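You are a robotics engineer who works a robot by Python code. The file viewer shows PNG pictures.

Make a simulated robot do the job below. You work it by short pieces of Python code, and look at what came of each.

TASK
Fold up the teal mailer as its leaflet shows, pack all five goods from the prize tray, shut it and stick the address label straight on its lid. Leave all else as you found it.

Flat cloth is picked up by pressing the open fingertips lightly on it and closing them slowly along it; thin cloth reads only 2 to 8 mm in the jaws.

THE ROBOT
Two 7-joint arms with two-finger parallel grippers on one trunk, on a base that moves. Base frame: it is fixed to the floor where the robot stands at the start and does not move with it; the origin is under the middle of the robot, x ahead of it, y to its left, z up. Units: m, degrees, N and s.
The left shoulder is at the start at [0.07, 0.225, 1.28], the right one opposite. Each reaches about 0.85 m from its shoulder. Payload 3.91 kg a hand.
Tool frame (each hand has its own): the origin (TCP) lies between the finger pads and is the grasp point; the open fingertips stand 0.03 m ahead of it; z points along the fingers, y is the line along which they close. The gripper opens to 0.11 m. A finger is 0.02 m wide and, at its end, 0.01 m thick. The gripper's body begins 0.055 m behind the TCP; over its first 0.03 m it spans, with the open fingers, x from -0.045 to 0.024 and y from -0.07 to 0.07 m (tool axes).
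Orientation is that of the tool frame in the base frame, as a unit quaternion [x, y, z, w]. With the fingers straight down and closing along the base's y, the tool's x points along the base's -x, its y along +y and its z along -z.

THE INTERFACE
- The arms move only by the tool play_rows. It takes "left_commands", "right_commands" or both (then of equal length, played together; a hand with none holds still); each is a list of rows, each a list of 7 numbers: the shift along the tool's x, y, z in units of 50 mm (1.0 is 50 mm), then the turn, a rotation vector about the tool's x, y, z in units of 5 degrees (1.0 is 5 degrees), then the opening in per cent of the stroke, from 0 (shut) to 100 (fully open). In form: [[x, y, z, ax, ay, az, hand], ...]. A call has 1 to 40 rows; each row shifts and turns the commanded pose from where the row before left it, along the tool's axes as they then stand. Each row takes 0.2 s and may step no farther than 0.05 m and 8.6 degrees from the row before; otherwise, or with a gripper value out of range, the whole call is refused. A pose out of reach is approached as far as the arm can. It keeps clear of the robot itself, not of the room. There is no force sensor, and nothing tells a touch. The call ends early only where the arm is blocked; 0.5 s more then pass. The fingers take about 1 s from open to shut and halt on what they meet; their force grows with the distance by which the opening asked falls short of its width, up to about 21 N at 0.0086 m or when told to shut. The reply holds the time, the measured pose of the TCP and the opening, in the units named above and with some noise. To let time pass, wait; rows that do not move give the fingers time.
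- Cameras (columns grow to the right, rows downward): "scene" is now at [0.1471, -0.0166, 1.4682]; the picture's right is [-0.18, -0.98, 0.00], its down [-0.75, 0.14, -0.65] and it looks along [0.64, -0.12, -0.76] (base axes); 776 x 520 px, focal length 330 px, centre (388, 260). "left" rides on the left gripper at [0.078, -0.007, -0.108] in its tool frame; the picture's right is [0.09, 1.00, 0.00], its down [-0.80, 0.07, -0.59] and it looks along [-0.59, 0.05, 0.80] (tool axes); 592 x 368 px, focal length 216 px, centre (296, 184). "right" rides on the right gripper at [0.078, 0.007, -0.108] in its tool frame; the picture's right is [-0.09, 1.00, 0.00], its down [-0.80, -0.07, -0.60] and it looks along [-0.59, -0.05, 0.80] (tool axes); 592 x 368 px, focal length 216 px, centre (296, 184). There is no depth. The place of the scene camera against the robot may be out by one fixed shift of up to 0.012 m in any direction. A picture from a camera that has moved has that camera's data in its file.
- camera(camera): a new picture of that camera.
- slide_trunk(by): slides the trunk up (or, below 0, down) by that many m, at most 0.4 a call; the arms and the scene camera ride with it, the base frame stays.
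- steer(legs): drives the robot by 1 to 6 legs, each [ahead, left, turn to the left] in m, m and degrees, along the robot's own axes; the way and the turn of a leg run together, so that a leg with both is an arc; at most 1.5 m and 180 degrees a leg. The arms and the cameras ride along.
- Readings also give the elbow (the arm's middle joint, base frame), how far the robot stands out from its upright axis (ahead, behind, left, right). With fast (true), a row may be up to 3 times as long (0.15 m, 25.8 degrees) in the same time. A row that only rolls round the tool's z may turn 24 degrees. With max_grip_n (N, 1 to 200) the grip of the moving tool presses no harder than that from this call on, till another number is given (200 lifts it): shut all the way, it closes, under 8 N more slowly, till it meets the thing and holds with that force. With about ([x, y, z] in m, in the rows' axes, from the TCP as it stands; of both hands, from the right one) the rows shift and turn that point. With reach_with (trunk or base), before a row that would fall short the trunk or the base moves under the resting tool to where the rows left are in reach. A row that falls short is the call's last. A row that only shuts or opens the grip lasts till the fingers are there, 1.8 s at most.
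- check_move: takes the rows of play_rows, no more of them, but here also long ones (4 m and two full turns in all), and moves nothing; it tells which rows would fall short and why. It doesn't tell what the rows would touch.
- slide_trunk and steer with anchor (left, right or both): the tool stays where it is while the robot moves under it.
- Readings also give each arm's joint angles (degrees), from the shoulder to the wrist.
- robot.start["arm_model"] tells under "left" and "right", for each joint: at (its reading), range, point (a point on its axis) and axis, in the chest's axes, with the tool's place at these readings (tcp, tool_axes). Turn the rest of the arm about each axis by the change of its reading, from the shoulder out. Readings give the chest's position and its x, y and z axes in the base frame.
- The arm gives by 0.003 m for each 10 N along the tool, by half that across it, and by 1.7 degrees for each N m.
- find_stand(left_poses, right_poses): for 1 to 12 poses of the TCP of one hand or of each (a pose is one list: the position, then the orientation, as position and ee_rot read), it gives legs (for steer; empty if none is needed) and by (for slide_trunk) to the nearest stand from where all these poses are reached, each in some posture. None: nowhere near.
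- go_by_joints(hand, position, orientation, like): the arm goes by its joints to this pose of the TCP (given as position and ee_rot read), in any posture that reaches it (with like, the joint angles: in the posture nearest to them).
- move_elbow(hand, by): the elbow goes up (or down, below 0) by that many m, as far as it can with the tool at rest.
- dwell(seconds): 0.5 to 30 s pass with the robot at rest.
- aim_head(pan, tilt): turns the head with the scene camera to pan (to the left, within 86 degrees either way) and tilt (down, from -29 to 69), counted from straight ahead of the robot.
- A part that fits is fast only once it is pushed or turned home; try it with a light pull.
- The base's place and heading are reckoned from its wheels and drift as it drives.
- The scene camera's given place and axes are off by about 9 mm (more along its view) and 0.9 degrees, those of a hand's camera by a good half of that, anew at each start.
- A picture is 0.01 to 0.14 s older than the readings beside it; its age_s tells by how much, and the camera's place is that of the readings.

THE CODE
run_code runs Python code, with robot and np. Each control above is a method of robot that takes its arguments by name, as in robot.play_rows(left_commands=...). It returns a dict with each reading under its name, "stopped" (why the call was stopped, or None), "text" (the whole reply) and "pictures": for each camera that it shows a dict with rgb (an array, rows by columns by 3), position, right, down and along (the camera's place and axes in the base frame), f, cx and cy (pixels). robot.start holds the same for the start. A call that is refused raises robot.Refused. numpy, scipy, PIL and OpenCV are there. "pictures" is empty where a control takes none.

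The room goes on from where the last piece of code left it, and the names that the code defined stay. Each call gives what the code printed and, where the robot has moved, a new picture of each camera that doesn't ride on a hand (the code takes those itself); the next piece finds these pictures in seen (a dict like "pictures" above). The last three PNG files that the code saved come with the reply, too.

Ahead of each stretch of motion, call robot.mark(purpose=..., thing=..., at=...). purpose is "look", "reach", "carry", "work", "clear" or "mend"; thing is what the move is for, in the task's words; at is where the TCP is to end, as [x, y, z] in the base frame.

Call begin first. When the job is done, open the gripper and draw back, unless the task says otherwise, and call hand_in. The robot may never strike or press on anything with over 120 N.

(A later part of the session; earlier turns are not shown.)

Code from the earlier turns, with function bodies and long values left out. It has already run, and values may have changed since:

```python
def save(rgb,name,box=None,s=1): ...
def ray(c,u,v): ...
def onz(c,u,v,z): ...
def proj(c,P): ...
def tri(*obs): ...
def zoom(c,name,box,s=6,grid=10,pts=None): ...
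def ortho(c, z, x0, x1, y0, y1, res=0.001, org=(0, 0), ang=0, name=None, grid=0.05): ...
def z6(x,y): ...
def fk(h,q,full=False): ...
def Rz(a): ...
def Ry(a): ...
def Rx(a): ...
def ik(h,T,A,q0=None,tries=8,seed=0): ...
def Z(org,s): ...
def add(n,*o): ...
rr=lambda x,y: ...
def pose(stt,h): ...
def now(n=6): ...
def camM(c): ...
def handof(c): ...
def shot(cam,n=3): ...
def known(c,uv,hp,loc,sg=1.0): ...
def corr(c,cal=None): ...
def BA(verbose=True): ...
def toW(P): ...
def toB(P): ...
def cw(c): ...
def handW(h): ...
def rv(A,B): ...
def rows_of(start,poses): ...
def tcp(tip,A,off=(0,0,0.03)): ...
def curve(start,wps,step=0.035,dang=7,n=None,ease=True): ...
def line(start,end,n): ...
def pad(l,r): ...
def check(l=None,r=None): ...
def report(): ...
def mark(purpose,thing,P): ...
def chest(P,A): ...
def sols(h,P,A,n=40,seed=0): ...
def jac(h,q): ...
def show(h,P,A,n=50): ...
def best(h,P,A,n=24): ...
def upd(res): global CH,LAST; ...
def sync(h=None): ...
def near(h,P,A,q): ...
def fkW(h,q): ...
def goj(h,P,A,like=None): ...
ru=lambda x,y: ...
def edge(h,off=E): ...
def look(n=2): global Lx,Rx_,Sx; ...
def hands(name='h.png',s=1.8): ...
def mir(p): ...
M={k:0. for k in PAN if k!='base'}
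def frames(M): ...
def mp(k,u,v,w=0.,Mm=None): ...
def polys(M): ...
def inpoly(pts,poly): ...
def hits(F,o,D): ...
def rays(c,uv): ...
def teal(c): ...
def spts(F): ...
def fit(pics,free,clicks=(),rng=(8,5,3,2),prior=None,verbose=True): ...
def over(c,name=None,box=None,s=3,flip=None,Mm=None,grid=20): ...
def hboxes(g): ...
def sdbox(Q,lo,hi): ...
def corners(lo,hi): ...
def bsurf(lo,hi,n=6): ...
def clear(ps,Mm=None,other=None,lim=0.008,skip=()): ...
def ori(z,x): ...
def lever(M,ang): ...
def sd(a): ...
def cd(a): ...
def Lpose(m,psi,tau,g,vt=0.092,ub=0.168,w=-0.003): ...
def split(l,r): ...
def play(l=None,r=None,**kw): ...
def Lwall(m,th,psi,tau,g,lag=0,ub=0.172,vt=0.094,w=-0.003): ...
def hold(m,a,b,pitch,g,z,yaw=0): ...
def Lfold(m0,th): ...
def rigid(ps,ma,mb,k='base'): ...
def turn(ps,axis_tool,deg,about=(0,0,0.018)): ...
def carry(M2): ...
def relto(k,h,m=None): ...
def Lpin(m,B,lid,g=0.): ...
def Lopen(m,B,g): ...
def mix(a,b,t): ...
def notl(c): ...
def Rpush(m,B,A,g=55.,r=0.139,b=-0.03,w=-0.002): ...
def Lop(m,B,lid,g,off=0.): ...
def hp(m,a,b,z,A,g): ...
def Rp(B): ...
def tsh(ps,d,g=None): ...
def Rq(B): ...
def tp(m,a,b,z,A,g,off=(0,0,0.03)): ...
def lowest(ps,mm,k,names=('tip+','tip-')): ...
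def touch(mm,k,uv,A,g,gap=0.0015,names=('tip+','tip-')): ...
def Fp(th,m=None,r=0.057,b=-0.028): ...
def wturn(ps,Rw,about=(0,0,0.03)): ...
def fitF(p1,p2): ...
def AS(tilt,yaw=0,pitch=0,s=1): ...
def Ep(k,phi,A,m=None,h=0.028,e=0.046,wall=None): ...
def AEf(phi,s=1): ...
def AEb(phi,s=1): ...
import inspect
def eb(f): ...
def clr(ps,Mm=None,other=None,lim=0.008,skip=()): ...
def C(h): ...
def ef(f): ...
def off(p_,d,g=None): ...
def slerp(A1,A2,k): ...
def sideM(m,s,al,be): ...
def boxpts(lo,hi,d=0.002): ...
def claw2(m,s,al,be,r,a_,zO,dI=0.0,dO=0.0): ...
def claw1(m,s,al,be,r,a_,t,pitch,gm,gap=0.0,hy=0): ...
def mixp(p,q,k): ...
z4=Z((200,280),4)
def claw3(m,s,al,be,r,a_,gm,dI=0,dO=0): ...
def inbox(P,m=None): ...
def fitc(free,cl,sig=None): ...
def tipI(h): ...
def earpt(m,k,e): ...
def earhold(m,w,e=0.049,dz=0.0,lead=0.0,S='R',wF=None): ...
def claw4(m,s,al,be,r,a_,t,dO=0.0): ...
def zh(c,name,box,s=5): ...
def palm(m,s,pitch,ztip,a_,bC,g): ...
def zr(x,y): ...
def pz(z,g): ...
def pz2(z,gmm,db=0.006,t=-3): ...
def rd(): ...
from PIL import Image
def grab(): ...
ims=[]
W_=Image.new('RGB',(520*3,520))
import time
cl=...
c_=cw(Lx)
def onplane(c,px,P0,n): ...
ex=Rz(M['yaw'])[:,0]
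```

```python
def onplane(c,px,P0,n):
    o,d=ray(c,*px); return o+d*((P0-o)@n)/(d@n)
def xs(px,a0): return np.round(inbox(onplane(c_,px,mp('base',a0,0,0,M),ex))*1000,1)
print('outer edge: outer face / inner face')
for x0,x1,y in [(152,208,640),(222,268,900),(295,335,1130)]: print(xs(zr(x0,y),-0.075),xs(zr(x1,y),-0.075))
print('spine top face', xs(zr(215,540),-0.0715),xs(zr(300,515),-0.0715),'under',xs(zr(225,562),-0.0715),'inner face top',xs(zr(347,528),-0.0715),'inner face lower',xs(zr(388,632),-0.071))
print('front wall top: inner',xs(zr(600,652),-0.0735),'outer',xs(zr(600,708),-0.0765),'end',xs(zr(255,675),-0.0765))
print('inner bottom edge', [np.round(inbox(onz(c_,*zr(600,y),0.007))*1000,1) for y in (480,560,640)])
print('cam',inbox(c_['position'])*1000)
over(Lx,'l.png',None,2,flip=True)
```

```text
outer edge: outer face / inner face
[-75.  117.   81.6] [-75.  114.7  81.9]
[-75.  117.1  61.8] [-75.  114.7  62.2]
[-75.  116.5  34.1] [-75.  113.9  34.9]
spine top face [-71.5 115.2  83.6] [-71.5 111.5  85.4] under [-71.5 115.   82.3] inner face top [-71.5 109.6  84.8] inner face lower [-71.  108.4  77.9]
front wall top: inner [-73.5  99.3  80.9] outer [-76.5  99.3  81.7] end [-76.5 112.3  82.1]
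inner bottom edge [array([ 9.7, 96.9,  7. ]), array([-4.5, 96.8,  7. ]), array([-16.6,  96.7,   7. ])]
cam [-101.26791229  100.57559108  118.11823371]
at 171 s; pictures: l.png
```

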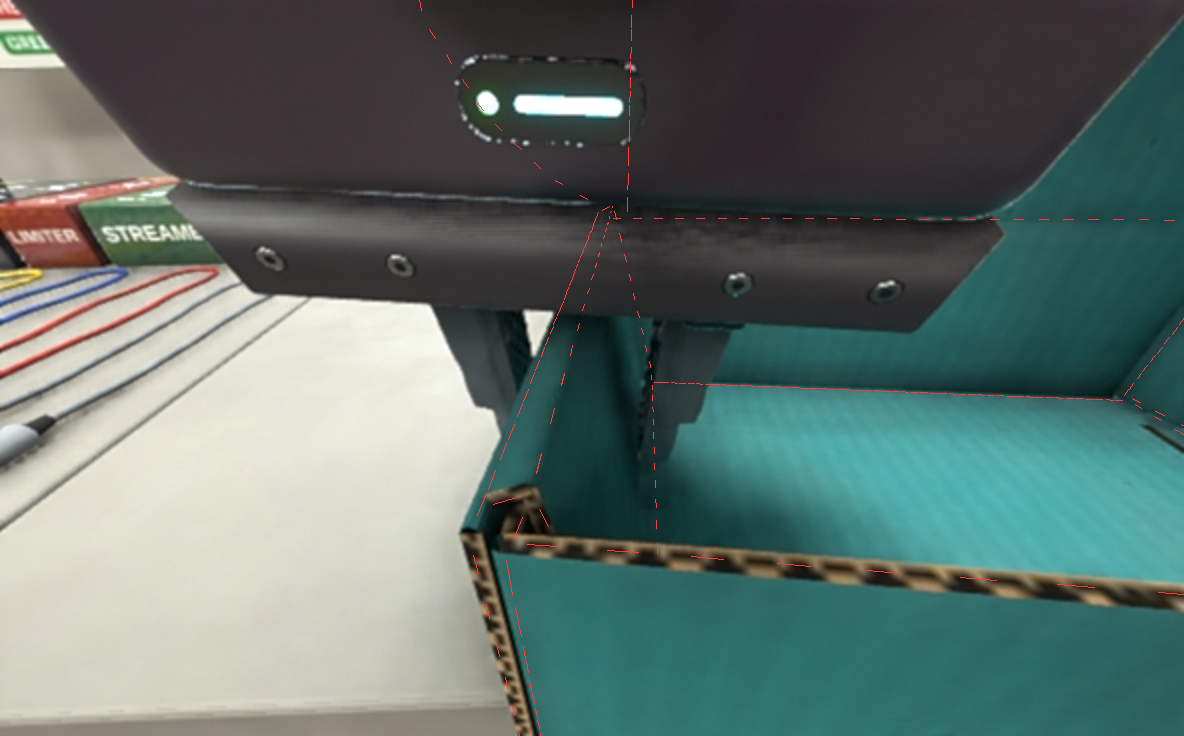

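```python
Pm=inbox(handW('left')[0]); atip=Pm[0]+0.03*np.sin(np.radians(22)); print(atip, inbox(C('left')[0]))
ims=[]
def tiles(name='z.png'):
    n=len(ims); W_=Image.new('RGB',(520*min(n,3),520*((n+2)//3)))
    for i,im in enumerate(ims): W_.paste(im,(520*(i%3),520*(i//3)))
    W_.save(name)
play(l=[pz2(0.017,17,0.004),pz2(0.014,17,0.0055),pz2(0.0125,17,0.0055),pz2(0.0125,17,0.0055)]); grab(); print(rd())
for z_p in (0.005,0.000,-0.004):
    play(l=[pz2(z_p,17,0.0055)]*2); grab(); print(z_p,rd())
tiles()
```

```text
0.015207152364123549 [0.00449523 0.11399561 0.0477774 ]
left TCP [-0.0926  0.1061  0.0424] err mm [-1.9 -0.8  2.1] deg [-0.3  0.2 -0.1] open 0.0171 q [64.8, 31.7, -115.5, 95.0, -37.0, -42.6, 134.1]
right TCP [-0.1239 -0.1365  0.1018] err mm [ 1.2 -1.4  2.1] deg [-0.1  0.1 -0. ] open 0.0339 q [72.3, 34.0, -107.9, 98.6, -64.3, -18.7, 68.0]
[  2.2 117.   42.4]
left TCP [-0.0917  0.1041  0.0374] err mm [-1.  -2.9  4.6] deg [-0.2  0.5  0. ] open 0.0169 q [64.2, 31.2, -115.2, 93.8, -37.0, -42.0, 133.8]
right TCP [-0.1243 -0.1365  0.1016] err mm [ 0.9 -1.4  1.8] deg [-0.  -0.1 -0.1] open 0.0339 q [72.2, 34.0, -108.0, 98.4, -64.2, -18.7, 67.8]
0.005 [  3.4 115.1  37.4]
left TCP [-0.0936  0.1059  0.0373] err mm [-2.9 -1.   9.5] deg [-0.1  1.2  0. ] open 0.0169 q [64.0, 31.0, -114.8, 93.2, -37.6, -41.4, 133.8]
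right TCP [-0.1244 -0.1365  0.1015] err mm [ 0.8 -1.4  1.8] deg [-0.  -0.1 -0.1] open 0.034 q [72.2, 33.9, -107.9, 98.2, -64.2, -18.6, 67.7]
0.0 [  1.2 116.6  37.3]
left TCP [-0.0934  0.1052  0.0344] err mm [-2.7 -1.8 10.7] deg [-0.3  1.6 -0.1] open 0.0169 q [63.8, 30.9, -114.5, 92.8, -38.1, -40.8, 133.7]
right TCP [-0.1243 -0.1365  0.1016] err mm [ 0.8 -1.5  1.9] deg [-0.  -0.2 -0.1] open 0.034 q [72.2, 33.8, -107.9, 98.1, -64.1, -18.6, 67.7]
-0.004 [  1.5 115.9  34.4]
at 174 s; pictures: scene, z.png
```

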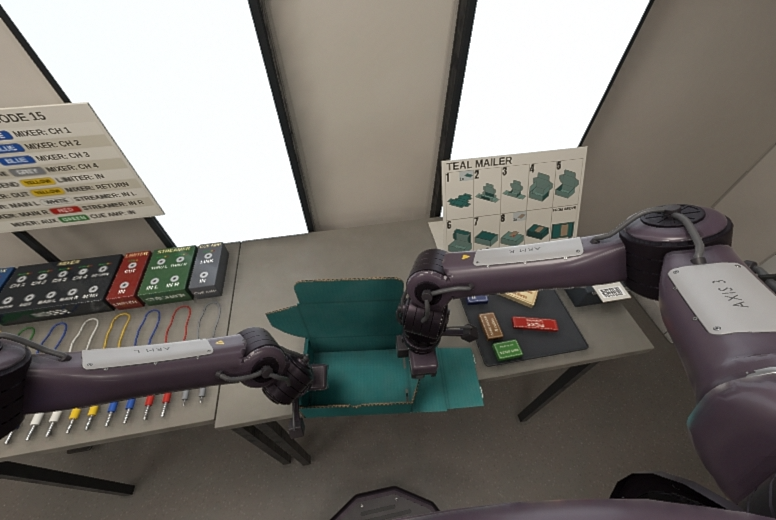

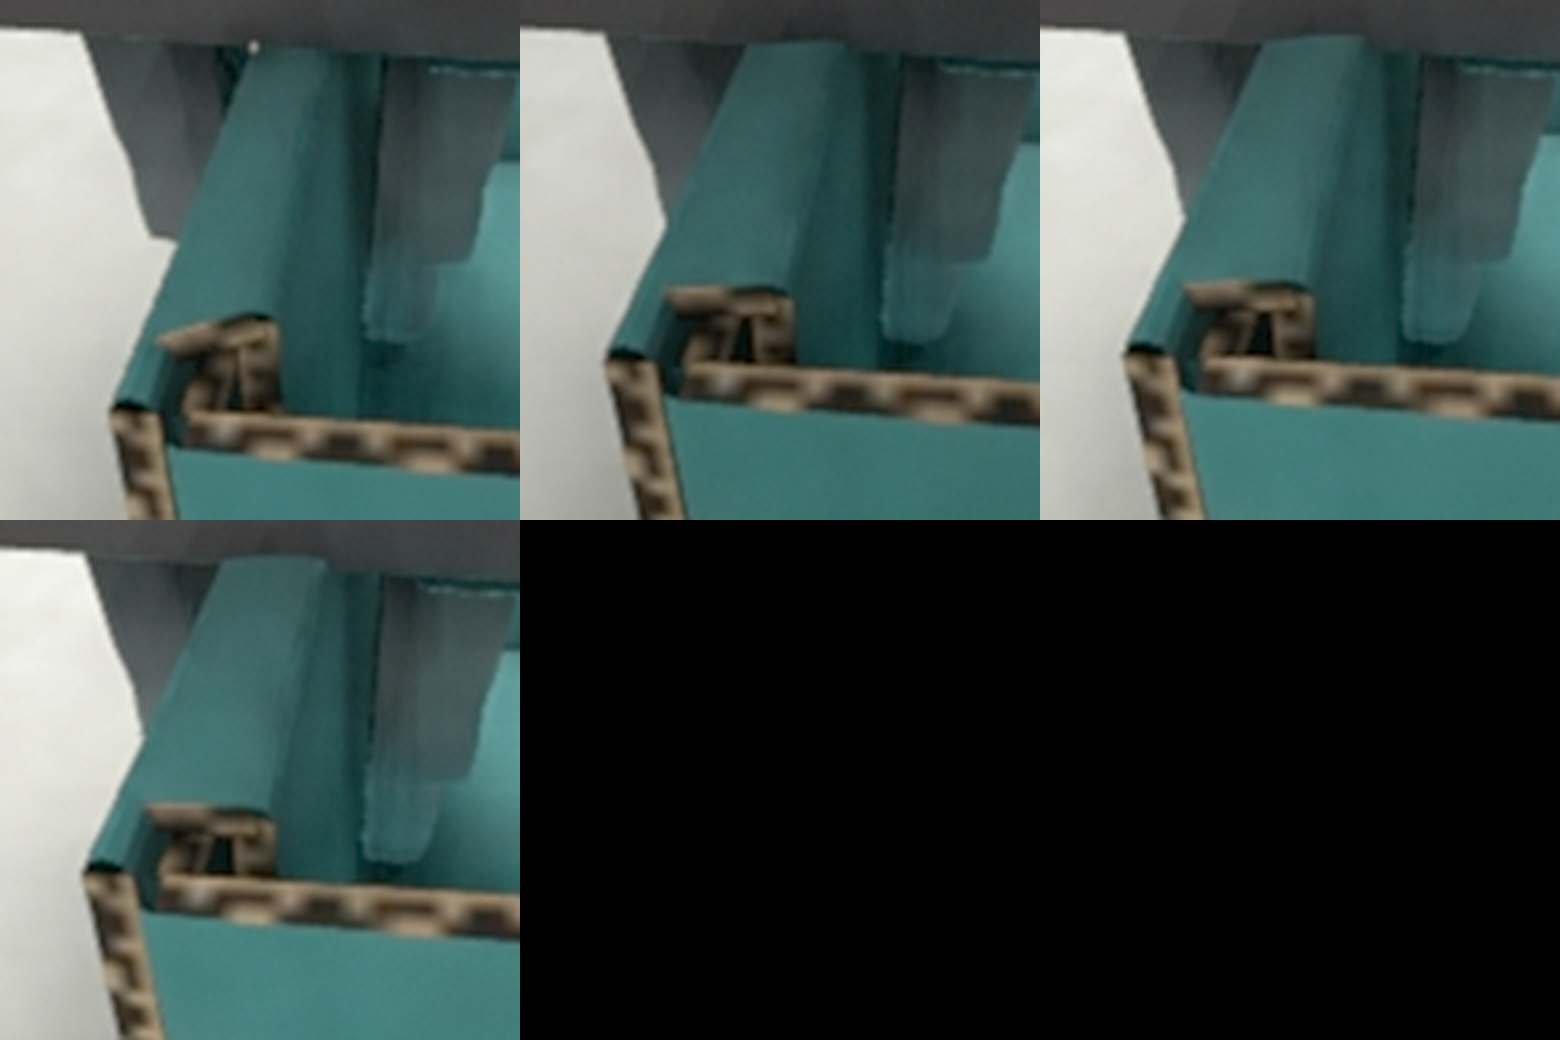

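```python
ims=[]
play(l=[pz2(0.003,17,0.0055),pz2(0.010,17,0.005),pz2(0.015,17,0.005)]); grab(); print(rd())
play(l=[pz2(0.016,30,0.004),pz2(0.018,30,0.004)]); grab(); print(rd())
tiles()
```

```text
left TCP [-0.091   0.1052  0.0435] err mm [-0.2 -1.3  0.7] deg [-0.1  0.2 -0.1] open 0.0169 q [65.1, 31.5, -115.4, 95.2, -37.9, -42.7, 134.8]
right TCP [-0.124  -0.1368  0.1015] err mm [ 1.2 -1.8  1.8] deg [-0.1  0.  -0.1] open 0.0339 q [72.3, 34.2, -107.9, 98.9, -64.4, -18.8, 68.1]
[  3.9 116.3  43.5]
left TCP [-0.0933  0.1025  0.0461] err mm [-2.4 -2.9  0.3] deg [-0.1  0.1 -0. ] open 0.0299 q [65.1, 31.6, -114.9, 95.8, -38.7, -43.1, 135.3]
right TCP [-0.124  -0.1363  0.1015] err mm [ 1.1 -1.2  1.8] deg [-0.1 -0.1 -0.1] open 0.0341 q [72.3, 34.2, -107.9, 98.9, -64.3, -18.8, 68.1]
[  2.  113.3  46.1]
at 177 s; pictures: scene, z.png
```

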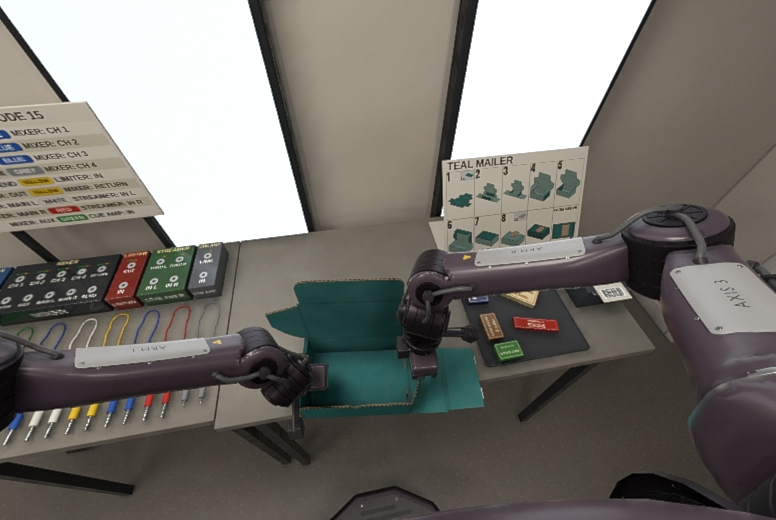

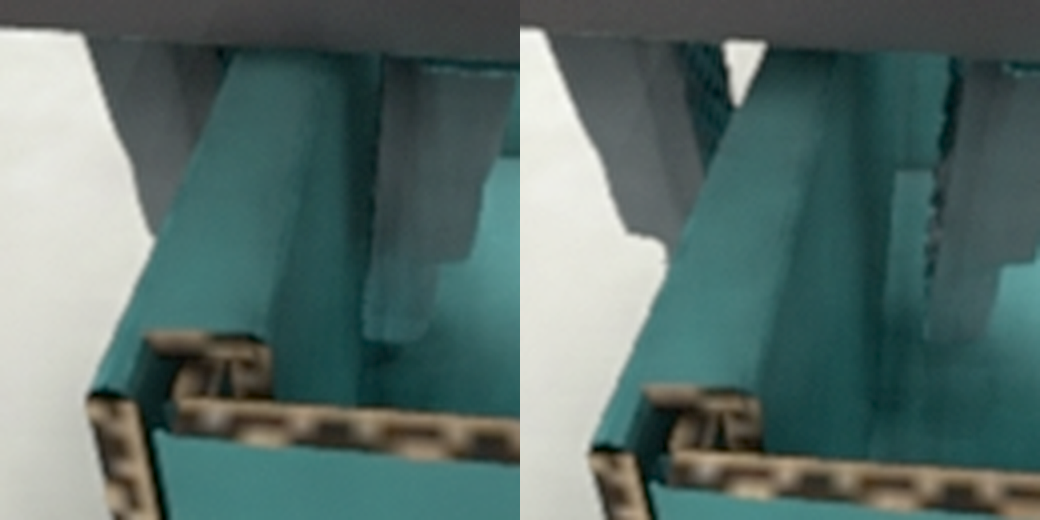

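```python
M.update(sL=90,pL=90,iL=90,eFL=90,eBL=90,eFR=78,eBR=78)
look(2)
c_=cw(Lx); zh(Lx,'z.png',(400,280,800,736),5)
def place(m,s,al,be,r,a_,t,pitch,gm=None,gap=0.0,dO=0.0,hy=0):
    S='L' if s<0 else 'R'; sg=-s; mm=sideM(m,s,al,be); k='i'+S
    A=Rz(m['yaw']+hy)@AS(t,0,pitch,s); n=A[:,1]*s
    O_=mp(k,a_,sg*0.2025,0,mm); d_=mp(k,a_,sg*1.2025,0,mm)-O_; n_=O_-mp(k,a_,sg*0.2025,1.0,mm)
    hb=hboxes(0); sI='-' if s<0 else '+'; sO='+' if s<0 else '-'
    QI=np.vstack([boxpts(*hb[x+sI],d=0.001 if x=='tip' else 0.002) for x in('tip','fin')])@A.T
    QO=np.vstack([boxpts(*hb[x+sO],d=0.001 if x=='tip' else 0.002) for x in('tip','fin')])@A.T
    P=O_+r*d_-A[:,2]*0.03      # finger I as if the jaws were shut; r = its inner tip edge
    for it in range(3):
        X=QI+P-O_; rr=X@d_; ok=(rr<0.078)&(rr>-0.001)
        P=P+n_*(0.0012+gap-(X@n_)[ok].min())
    if gm is None:
        O2=mp('s'+S,0,sg*0.1165,0,mm); d2=mp('s'+S,0,sg*1.1165,0,mm)-O2; n2=O2-mp('s'+S,0,sg*0.1165,1,mm)
        for gm in np.arange(0.11,0.004,-0.0002):
            X=QO+P-n*gm-O2; ok=(X@d2<0.081)
            if ok.any() and (X@n2)[ok].min()<0.0012+dO: break
    return (P-n*gm/2,A,gm/0.0011),mm
Mr=dict(M); Mr.update(F=84,B=84)
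KR=[(0,0,.066,-.04,45,0,0,0.005),(3,3,.064,-.04,45,0,0),(9,7,.062,-.04,45,0,0),(16,12,.059,-.036,46,0,0),(24,17,.057,-.028,48,0,.008),(33,22,.056,-.018,51,0,.022),(43,27,.056,-.008,54,0,.036),(53,33,.056,.002,56,0,.05),(63,39,.057,.008,58,0,.063),(72,45,.058,.012,58,0,.074),(80,51,.060,.012,56,0,.080)]
for k_ in KR:
    p_,mm=place(Mr,1,*k_); print(k_[:3],np.round(p_[0],4),round(p_[2]*1.1),[o for o in clear(p_,mm,C('left')) if o[1]!='iR'])
KR2=[(86.5,58,.062,.012,50,0),(88,68,.063,.012,42,0),(88,78,.063,.012,35,0),(88.5,88,.063,.012,28,2),(88.5,98,.063,.012,22,5),(89,108,.063,.012,16,8),(89,118,.063,.012,11,11),(89,128,.063,.012,7,14),(89.5,138,.063,.012,4,17),(89.5,148,.064,.012,2,20),(90,157,.064,.012,1,22),(90,165,.065,.012,0,22),(90,171,.066,.012,-1,22)]
for k_ in KR2:
    p_,mm=place(Mr,1,*k_); print(k_[:3],np.round(p_[0],4),round(p_[2]*1.1),[o for o in clear(p_,mm,C('left')) if o[1][-1]!='R'])
```

```text
(0, 0, 0.066) [-0.1865 -0.2918 -0.0149] 0 []
(3, 3, 0.064) [-0.1866 -0.2927  0.0029] 0 []
(9, 7, 0.062) [-0.1865 -0.2917  0.0282] 0 []
(16, 12, 0.059) [-0.1817 -0.2858  0.0552] 0 []
(24, 17, 0.057) [-0.1721 -0.274   0.0836] 8 []
(33, 22, 0.056) [-0.1607 -0.2643  0.0998] 22 []
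(43, 27, 0.056) [-0.1485 -0.2478  0.1141] 36 []
(53, 33, 0.056) [-0.1355 -0.2248  0.123 ] 50 []
(63, 39, 0.057) [-0.1259 -0.1974  0.1252] 63 []
(72, 45, 0.058) [-0.1185 -0.171   0.1212] 74 []
(80, 51, 0.06) [-0.1154 -0.1474  0.1162] 80 [('tip-', 'eBR', 7), ('tip-', 'sR', 7)]
(86.5, 58, 0.062) [-0.1129 -0.1282  0.1122] 82 []
(88, 68, 0.063) [-0.1118 -0.1195  0.1086] 82 []
(88, 78, 0.063) [-0.1112 -0.1146  0.1049] 79 []
(88.5, 88, 0.063) [-0.1108 -0.1096  0.1002] 77 []
(88.5, 98, 0.063) [-0.1114 -0.1064  0.0948] 73 []
(89, 108, 0.063) [-0.1124 -0.1034  0.0885] 69 []
(89, 118, 0.063) [-0.1141 -0.1022  0.0818] 65 []
(89, 128, 0.063) [-0.116  -0.1023  0.0744] 59 []
(89.5, 138, 0.063) [-0.118  -0.1035  0.0665] 52 []
(89.5, 148, 0.064) [-0.1202 -0.106   0.0585] 44 []
(90, 157, 0.064) [-0.1218 -0.1096  0.0525] 35 []
(90, 165, 0.065) [-0.1223 -0.1132  0.0479] 26 []
(90, 171, 0.066) [-0.1229 -0.1167  0.0451] 21 []
at 177 s; pictures: z.png
```

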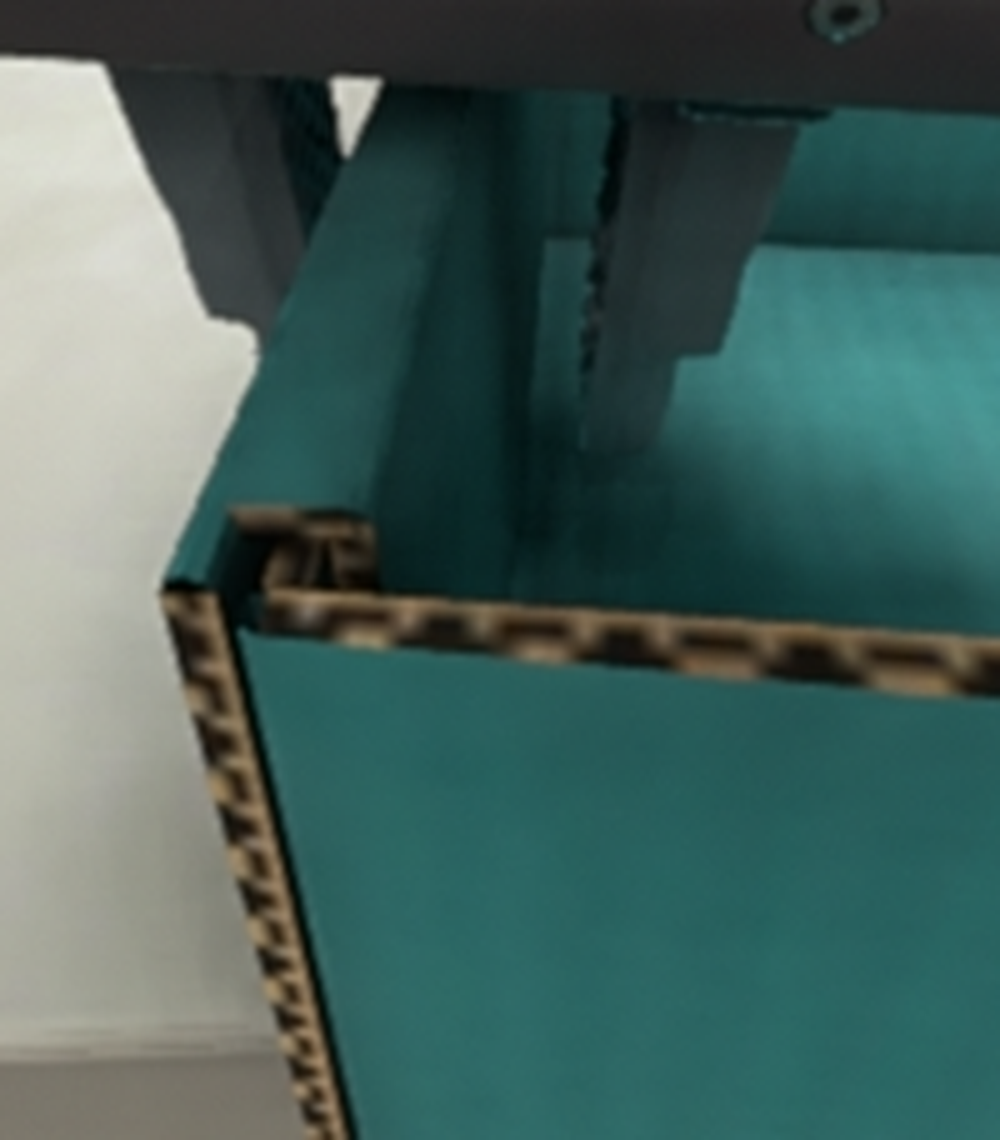

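```python
o_=xs(zr(163,597),-0.075); i_=xs(zr(375,530),-0.0715); print(o_,i_)
bw=(o_[1]+i_[1])/2000
Lh=tp(M,atip,bw+0.001,0.018,Rz(M['yaw'])@AS(0,0,22,-1),4)
k0,_=place(Mr,1,0,0,.066,-.04,45,0,0,0.005)
pre0=(k0[0]-k0[1][:,2]*0.042+np.array([0,-0.004,0]),k0[1],0)
r0=C('right')
w1=off(r0,(0,0,0.022),35); w2=(np.array([-0.15,-0.19,0.125]),slerp(r0[1],k0[1],0.35),20); w3=(np.array([-0.18,-0.28,0.085]),slerp(r0[1],k0[1],0.75),5)
pr=curve(r0,[w1,w2,w3,pre0],step=0.035,dang=8)
for p_ in pr: print(np.round(p_[0],3),round(p_[2]),clear(p_,Mr,Lh))
l0=C('left'); pl=[mixp(l0,Lh,0.6),Lh]; pl[0]=(pl[0][0],pl[0][1],4); pl+=[Lh]*(len(pr)-2)
print(Lh[0],l0[0],check(pl,pr))
```

```text
[-75.  116.5  80.4] [-71.5 108.3  81.3]
[-0.125 -0.135  0.113] 33 [('tip+', 'eFR', 8)]
[-0.125 -0.136  0.122] 34 []
[-0.128 -0.142  0.124] 31 []
[-0.134 -0.154  0.124] 28 []
[-0.141 -0.169  0.125] 24 []
[-0.148 -0.185  0.125] 21 []
[-0.154 -0.2    0.124] 18 []
[-0.16  -0.216  0.12 ] 15 []
[-0.166 -0.234  0.113] 12 []
[-0.172 -0.253  0.103] 10 []
[-0.177 -0.27   0.092] 7 []
[-0.181 -0.285  0.08 ] 4 []
[-0.185 -0.3    0.063] 3 []
[-0.188 -0.313  0.04 ] 2 []
[-0.19  -0.321  0.023] 0 []
[-0.19  -0.325  0.015] 0 []
[-0.09130436  0.10233029  0.04581552] [-0.09088871  0.10543253  0.0457774 ] every row is in reach
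at 177 s; pictures: scene
```

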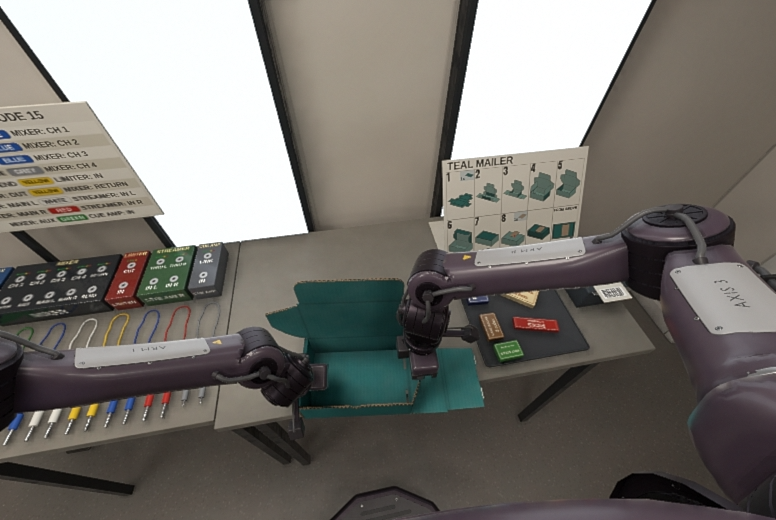

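```python
Lh=(Lh[0]+np.array([0,0.001,0]),Lh[1],2)
pl=[mixp(l0,Lh,0.6),Lh]; pl[0]=(pl[0][0],pl[0][1],2)
pr2=[r0]*3+pr; pl+=[Lh]*(len(pr2)-2)
mark('reach','teal mailer: right side wall',pre0[0])
play(l=pl,r=pr2)
look()
over(Sx,'s.png',(250,270,550,450),4)
zh(Lx,'z.png',(300,280,1184,736),3)
over(Rx_,'r.png',None,2,flip=True)
```

```text
left TCP [-0.0927  0.1012  0.0458] err mm [-1.4 -2.1 -0.1] deg [-0.1  0.2 -0.2] open 0.009 q [65.6, 33.6, -115.8, 96.8, -34.3, -40.5, 131.9]
right TCP [-0.1914 -0.3257  0.0138] err mm [-1.1 -0.4 -1. ] deg [-0.2  0.2  0.1] open 0.0001 q [37.0, 68.3, -96.3, 79.2, -18.4, 35.0, 108.6]
at 181 s; pictures: scene, s.png, z.png, r.png
```

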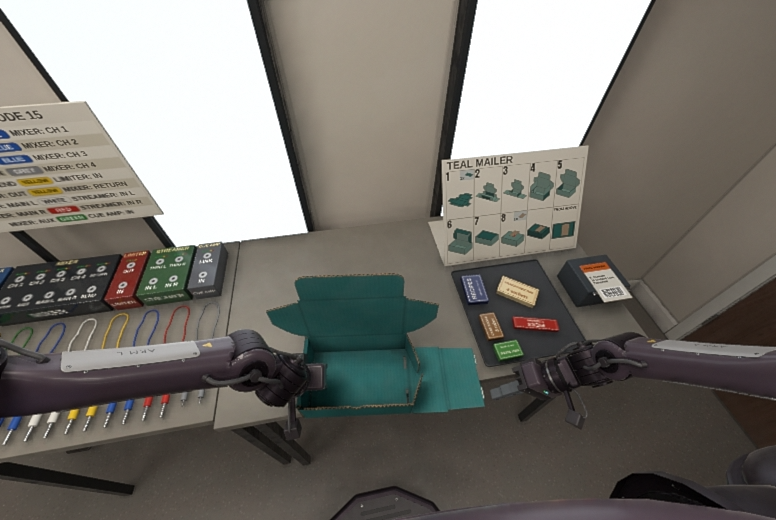

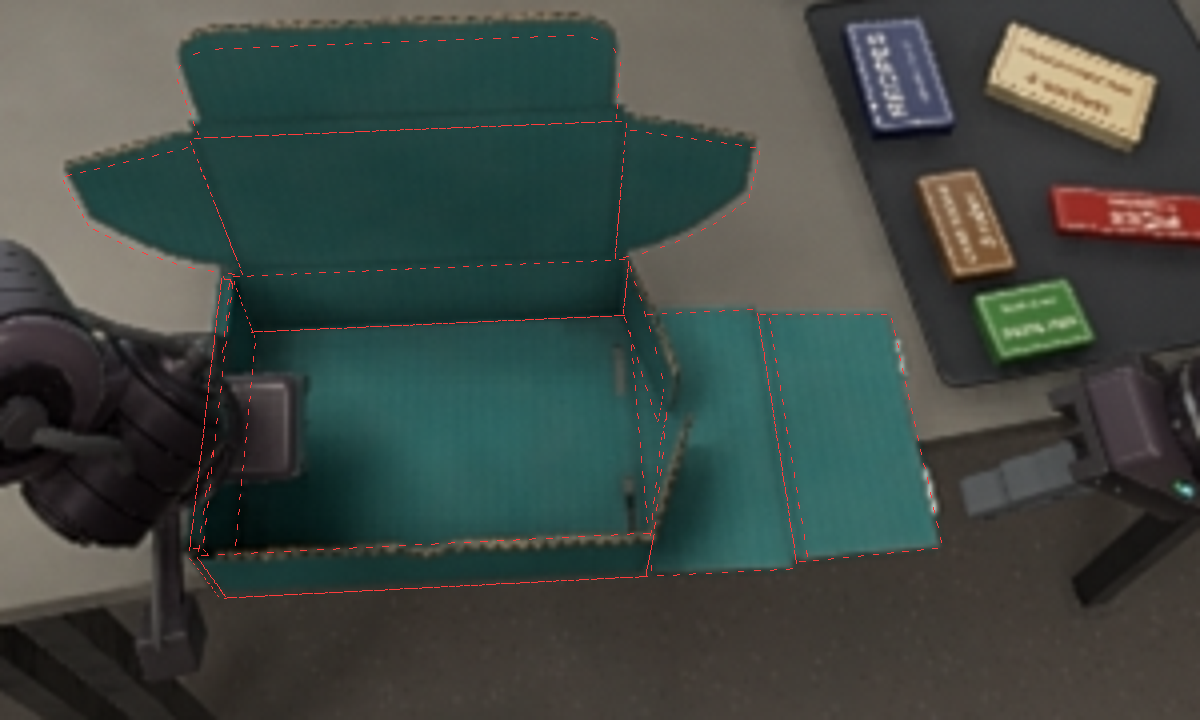

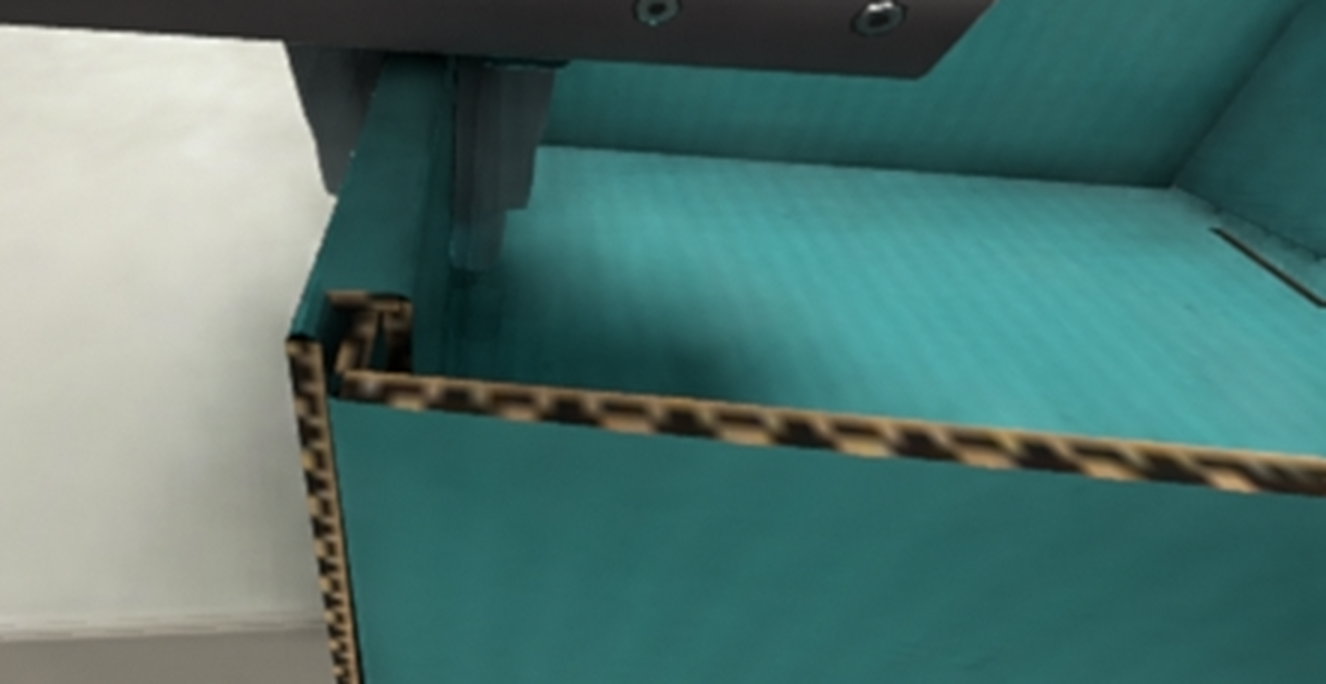

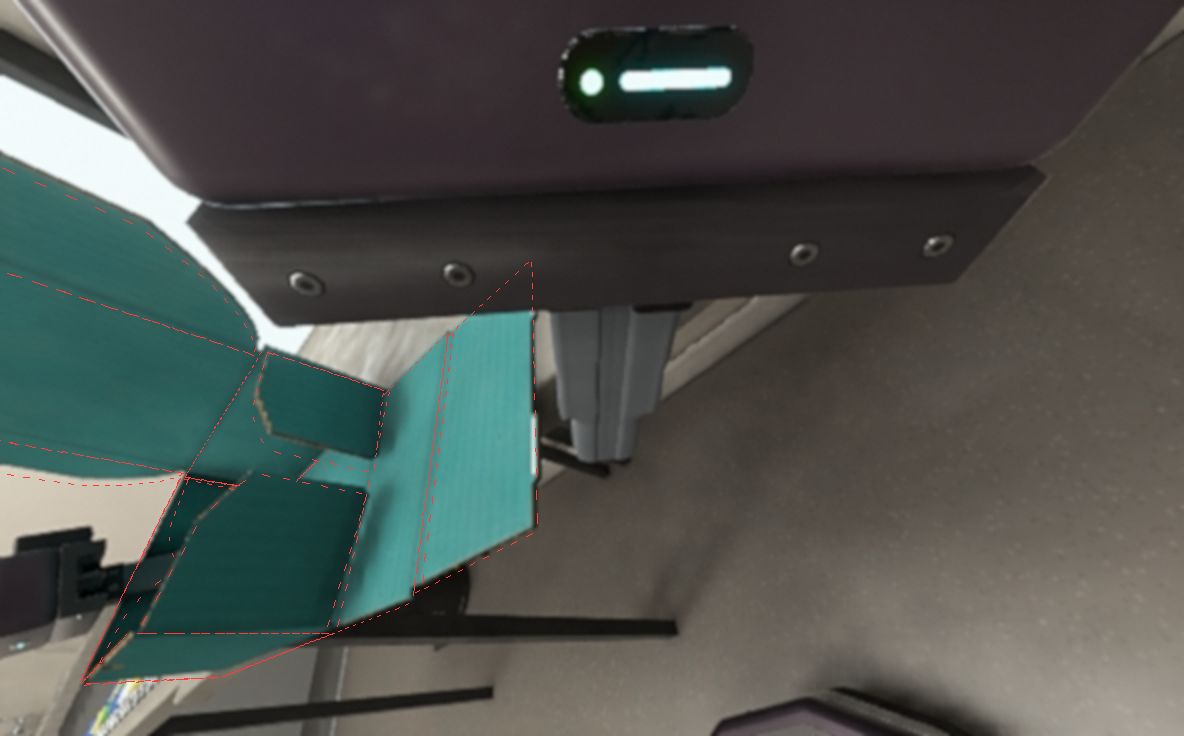

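```python
z5=Z((250,270),4)
M.update(eFR=68,eBR=70,F=89,B=88)
cl=[(Sx,z5(940,546),'iR',(-0.068,-0.2775)),(Sx,z5(890,314),'iR',(0.068,-0.2775)),(Sx,z5(652,537),'F',(-0.1535,-0.113)),(Sx,z5(199,555),'F',(-0.1535,0.113)),(Sx,z5(65,166),'fL',(0.267,0.174)),(Sx,z5(755,137),'fR',(0.267,-0.174)),
(Sx,z5(690,417),'eFR',(-0.1345,-0.1825)),
(Rx_,ru(535,526),'iR',(-0.068,-0.2775)),(Rx_,ru(412,600),'sR',(-0.075,-0.196)),(Rx_,ru(367,493),'eFR',(-0.079,-0.1825)),(Rx_,ru(250,473),'eFR',(-0.1345,-0.1825)),(Rx_,ru(379,458),'eBR',(0.078,-0.1825)),(Rx_,ru(272,434),'eBR',(0.1335,-0.1825)),(Rx_,ru(84,681),'F',(-0.1535,-0.113)),(Rx_,ru(266,349),'eBR',(0.1495,-0.113))]
fitc(['u','v','yaw','F','B','eFR','eBR','lid'],cl)
Ap=Rz(M['yaw'])@AS(45,0,10,1)
def pk(a_,b_,z=0.035): return tp(M,a_,b_,z,Ap,0)
r0=C('right')
seg1=curve(r0,[pk(-0.04,-0.24,0.036),pk(-0.03,-0.155)],n=5)
seg2=[pk(-0.03,-0.13),pk(-0.028,-0.108),pk(-0.028,-0.104),pk(-0.026,-0.128),pk(-0.012,-0.153),pk(0.014,-0.158),pk(0.028,-0.146),pk(0.028,-0.124),pk(0.027,-0.106),pk(0.027,-0.104),pk(0.024,-0.128)]
Mr=dict(M)
k0,_=place(Mr,1,0,0,.066,-.04,45,0,0,0.005)
pre1=(k0[0]-k0[1][:,2]*0.036+np.array([0,-0.003,0]),k0[1],0)
seg3=curve(seg2[-1],[pk(-0.01,-0.22,0.036),(pre1[0]+np.array([0,0.004,0.03]),k0[1],0),pre1],n=7)
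for p_ in seg1+seg2+seg3: print(np.round(p_[0],3),clear(p_,M,C('left')))
print(check(None,seg1+seg2+seg3))
```

```text
{'u': -111.6, 'v': -9.4, 'yaw': -7.0, 'F': 83.8, 'B': 88.4, 'eFR': 66.1, 'eBR': 67.9, 'lid': -1.9} res [[0.9, 0.4], [-0.0, 0.1], [1.4, 4.4], [-1.0, 6.6], [-0.6, 0.3], [0.5, -0.5], [1.5, 2.8], [-1.8, -2.3], [-0.4, -2.0], [2.5, -1.1], [6.4, -6.2], [-0.2, -1.3], [-0.3, 0.8], [-15.8, 8.9], [-1.1, -0.7]]
[-0.19  -0.306  0.035] []
[-0.188 -0.275  0.055] []
[-0.183 -0.242  0.057] []
[-0.174 -0.206  0.057] []
[-0.166 -0.18   0.056] []
[-0.163 -0.155  0.056] [('tip+', 'eFR', -4), ('tip-', 'eFR', -4), ('fin+', 'eFR', 0), ('fin-', 'eFR', 7)]
[-0.159 -0.134  0.056] [('tip+', 'eFR', 7), ('tip-', 'eFR', 2), ('fin+', 'eFR', -7), ('fin-', 'eFR', -7)]
[-0.158 -0.13   0.056] [('tip-', 'eFR', 4), ('fin+', 'eFR', -7), ('fin-', 'eFR', -7)]
[-0.159 -0.154  0.056] [('tip+', 'eFR', -5), ('tip-', 'eFR', -5), ('fin+', 'eFR', -3), ('fin-', 'eFR', 3)]
[-0.148 -0.18   0.056] [('tip+', 'eFR', 5)]
[-0.123 -0.189  0.056] []
[-0.108 -0.178  0.056] [('tip+', 'eBR', 3)]
[-0.105 -0.156  0.056] [('tip+', 'eBR', -4), ('tip-', 'eBR', -4), ('fin+', 'eBR', -4), ('fin-', 'eBR', 2)]
[-0.104 -0.138  0.056] [('tip-', 'eBR', 2), ('fin+', 'eBR', -5), ('fin-', 'eBR', -7)]
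[-0.104 -0.137  0.056] [('tip-', 'eBR', 3), ('fin+', 'eBR', -4), ('fin-', 'eBR', -7)]
[-0.11  -0.16   0.056] [('tip+', 'eBR', -5), ('tip-', 'eBR', -4), ('fin+', 'eBR', -3), ('fin-', 'eBR', 4)]
[-0.118 -0.177  0.056] [('tip+', 'eBR', 0), ('tip-', 'eBR', 6)]
[-0.134 -0.207  0.057] []
[-0.149 -0.237  0.057] []
[-0.167 -0.27   0.055] []
[-0.185 -0.305  0.048] []
[-0.19  -0.319  0.032] []
[-0.19  -0.32   0.011] []
every row is in reach
at 181 s; pictures: scene
```

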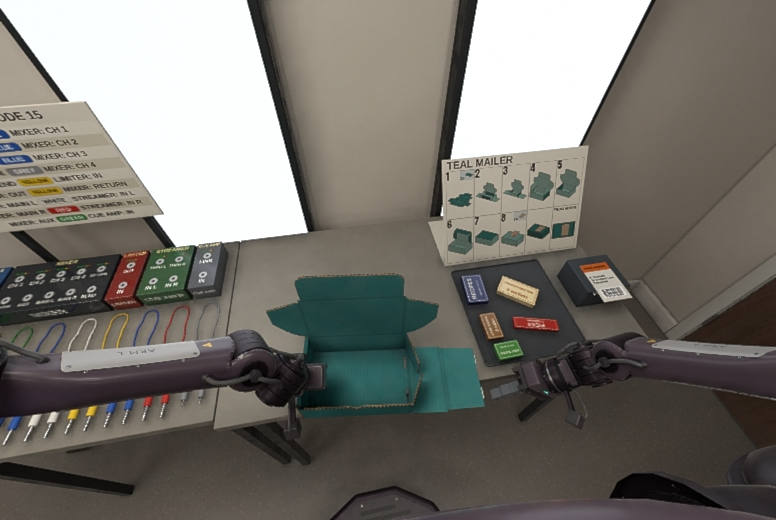

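```python
cl=[c for i,c in enumerate(cl) if i!=13]
fitc(['u','v','yaw','F','B','eFR','eBR','lid'],cl)
Mr=dict(M); Ap=Rz(M['yaw'])@AS(45,0,10,1)
seg1=curve(r0,[pk(-0.04,-0.24,0.036),pk(-0.03,-0.155)],n=5)
seg2=[pk(-0.03,-0.13),pk(-0.028,-0.108),pk(-0.028,-0.102),pk(-0.026,-0.128),pk(-0.012,-0.15),pk(0.014,-0.158),pk(0.028,-0.146),pk(0.028,-0.124),pk(0.027,-0.106),pk(0.027,-0.102),pk(0.024,-0.128)]
k0,_=place(Mr,1,0,0,.066,-.04,45,0,0,0.005)
pre1=(k0[0]-k0[1][:,2]*0.036+np.array([0,-0.003,0]),k0[1],0)
seg3=curve(seg2[-1],[pk(-0.01,-0.22,0.036),(pre1[0]+np.array([0,0.004,0.03]),k0[1],0),pre1],n=7)
mark('work','teal mailer: turn right ears in',seg2[-2][0])
play(r=seg1+seg2+seg3)
look()
M.update(eFR=80,eBR=80)
over(Sx,'s.png',(250,270,550,450),4)
over(Rx_,'r.png',None,2,flip=True)
```

```text
{'u': -107.7, 'v': -8.9, 'yaw': -7.5, 'F': 87.5, 'B': 89.3, 'eFR': 68.0, 'eBR': 69.7, 'lid': -1.3} res [[0.0, -0.2], [-0.3, -0.5], [0.2, 0.2], [-1.3, 1.2], [-0.6, -0.3], [0.5, 0.1], [-0.5, -0.1], [-0.2, -0.7], [0.2, 0.5], [-0.7, 0.9], [-0.5, -0.5], [-0.2, -1.0], [-0.7, 0.3], [-1.5, 0.3]]
left TCP [-0.0929  0.1013  0.0456] err mm [-1.6 -2.  -0.2] deg [-0.2  0.2 -0.2] open 0.009 q [65.4, 33.5, -116.0, 96.5, -33.7, -40.5, 131.6]
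right TCP [-0.1867 -0.3181  0.0107] err mm [1.6 1.2 0.1] deg [ 0.   0.1 -0.1] open 0.0001 q [36.8, 66.8, -96.5, 78.3, -17.3, 34.5, 109.6]
at 186 s; pictures: scene, s.png, r.png
```

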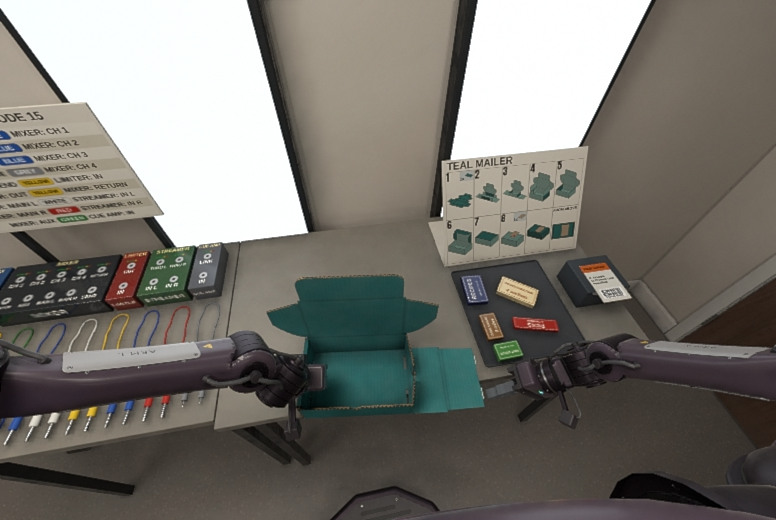

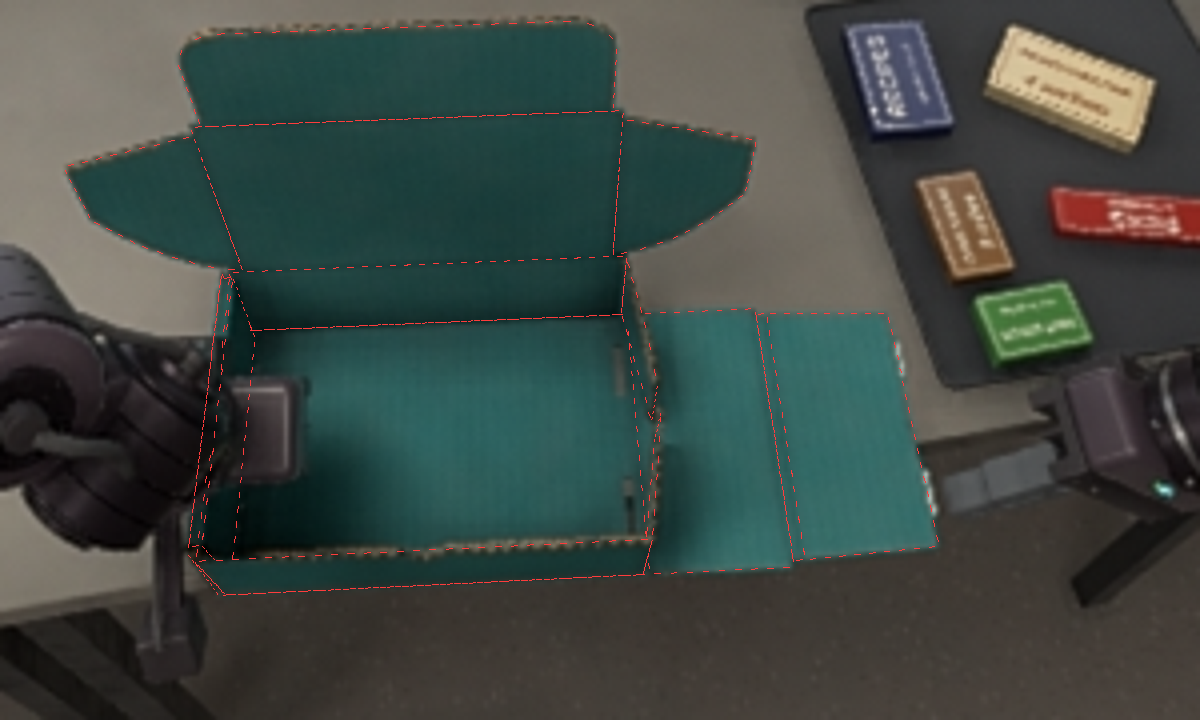

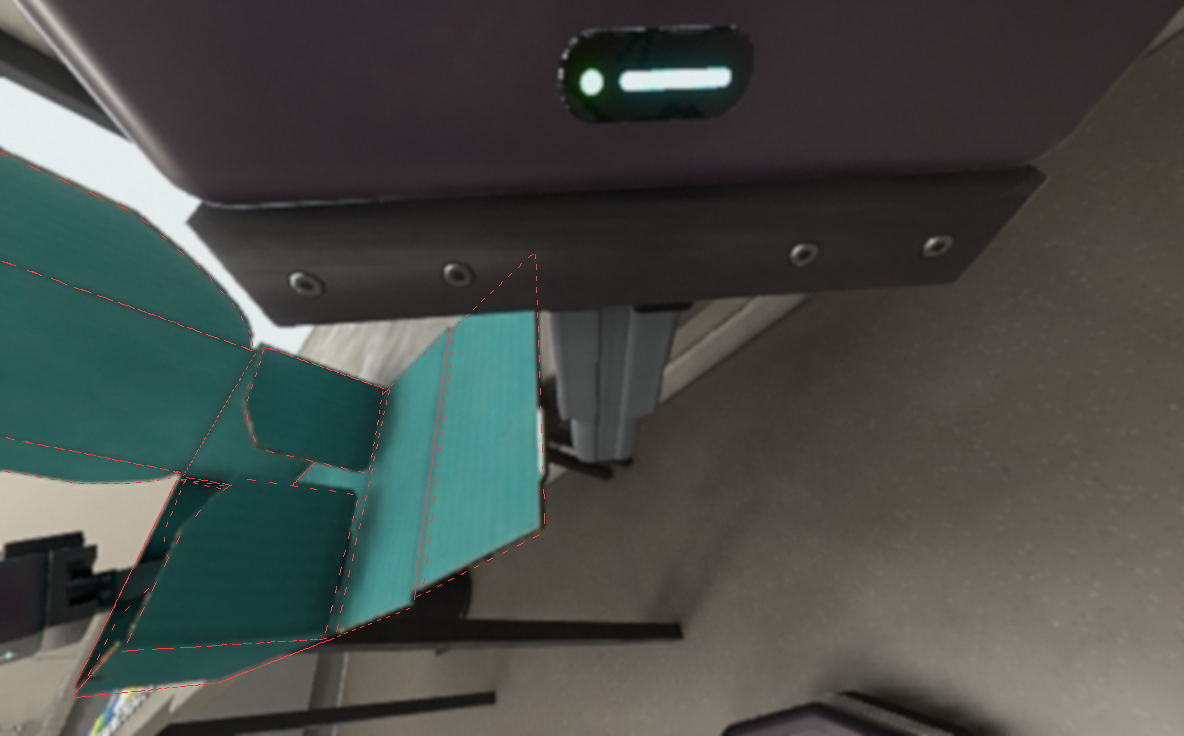

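```python
KR=[(0,0,.066,-.04,45,0,0,0.005),(3,3,.064,-.04,45,0,0),(9,7,.062,-.04,45,0,0),(16,12,.059,-.036,46,0,0),(24,17,.057,-.028,48,0,.008),(33,22,.056,-.018,51,0,.022),(43,27,.056,-.008,54,0,.036),(53,33,.056,.002,56,0,.05)]
ps=[place(M,1,*k_)[0] for k_ in KR]
seq=[mixp(C('right'),ps[0],0.5),ps[0],ps[1],mixp(ps[1],ps[2],0.5),ps[2],mixp(ps[2],ps[3],0.5),ps[3],mixp(ps[3],ps[4],0.5)]+ps[4:]
gs=[p_[2] for p_ in seq]; gs=gs[1:]+gs[-1:]
seq=[(p_[0],p_[1],g_) for p_,g_ in zip(seq,gs)]
mark('work','teal mailer: raise right side wall',seq[-1][0])
play(r=seq)
look()
Mt=sideM(M,1,53,33); Mt.update(eFR=88,eBR=88)
over(Sx,'s.png',(250,270,550,450),4,Mm=Mt)
over(Rx_,'r.png',None,2,flip=True,Mm=Mt)
zh(Lx,'z.png',(300,280,1184,736),3)
```

```text
left TCP [-0.0927  0.1025  0.0445] err mm [-1.4 -0.8 -1.3] deg [-0.2  0.2  0.3] open 0.0097 q [65.5, 33.7, -115.6, 96.9, -34.5, -40.7, 132.3]
right TCP [-0.1342 -0.223   0.123 ] err mm [-0.3  1.1  0. ] deg [-0.1  0.   0.3] open 0.0494 q [45.4, 71.2, -91.6, 96.0, -21.0, 33.0, 119.6]
at 189 s; pictures: scene, s.png, r.png, z.png
```

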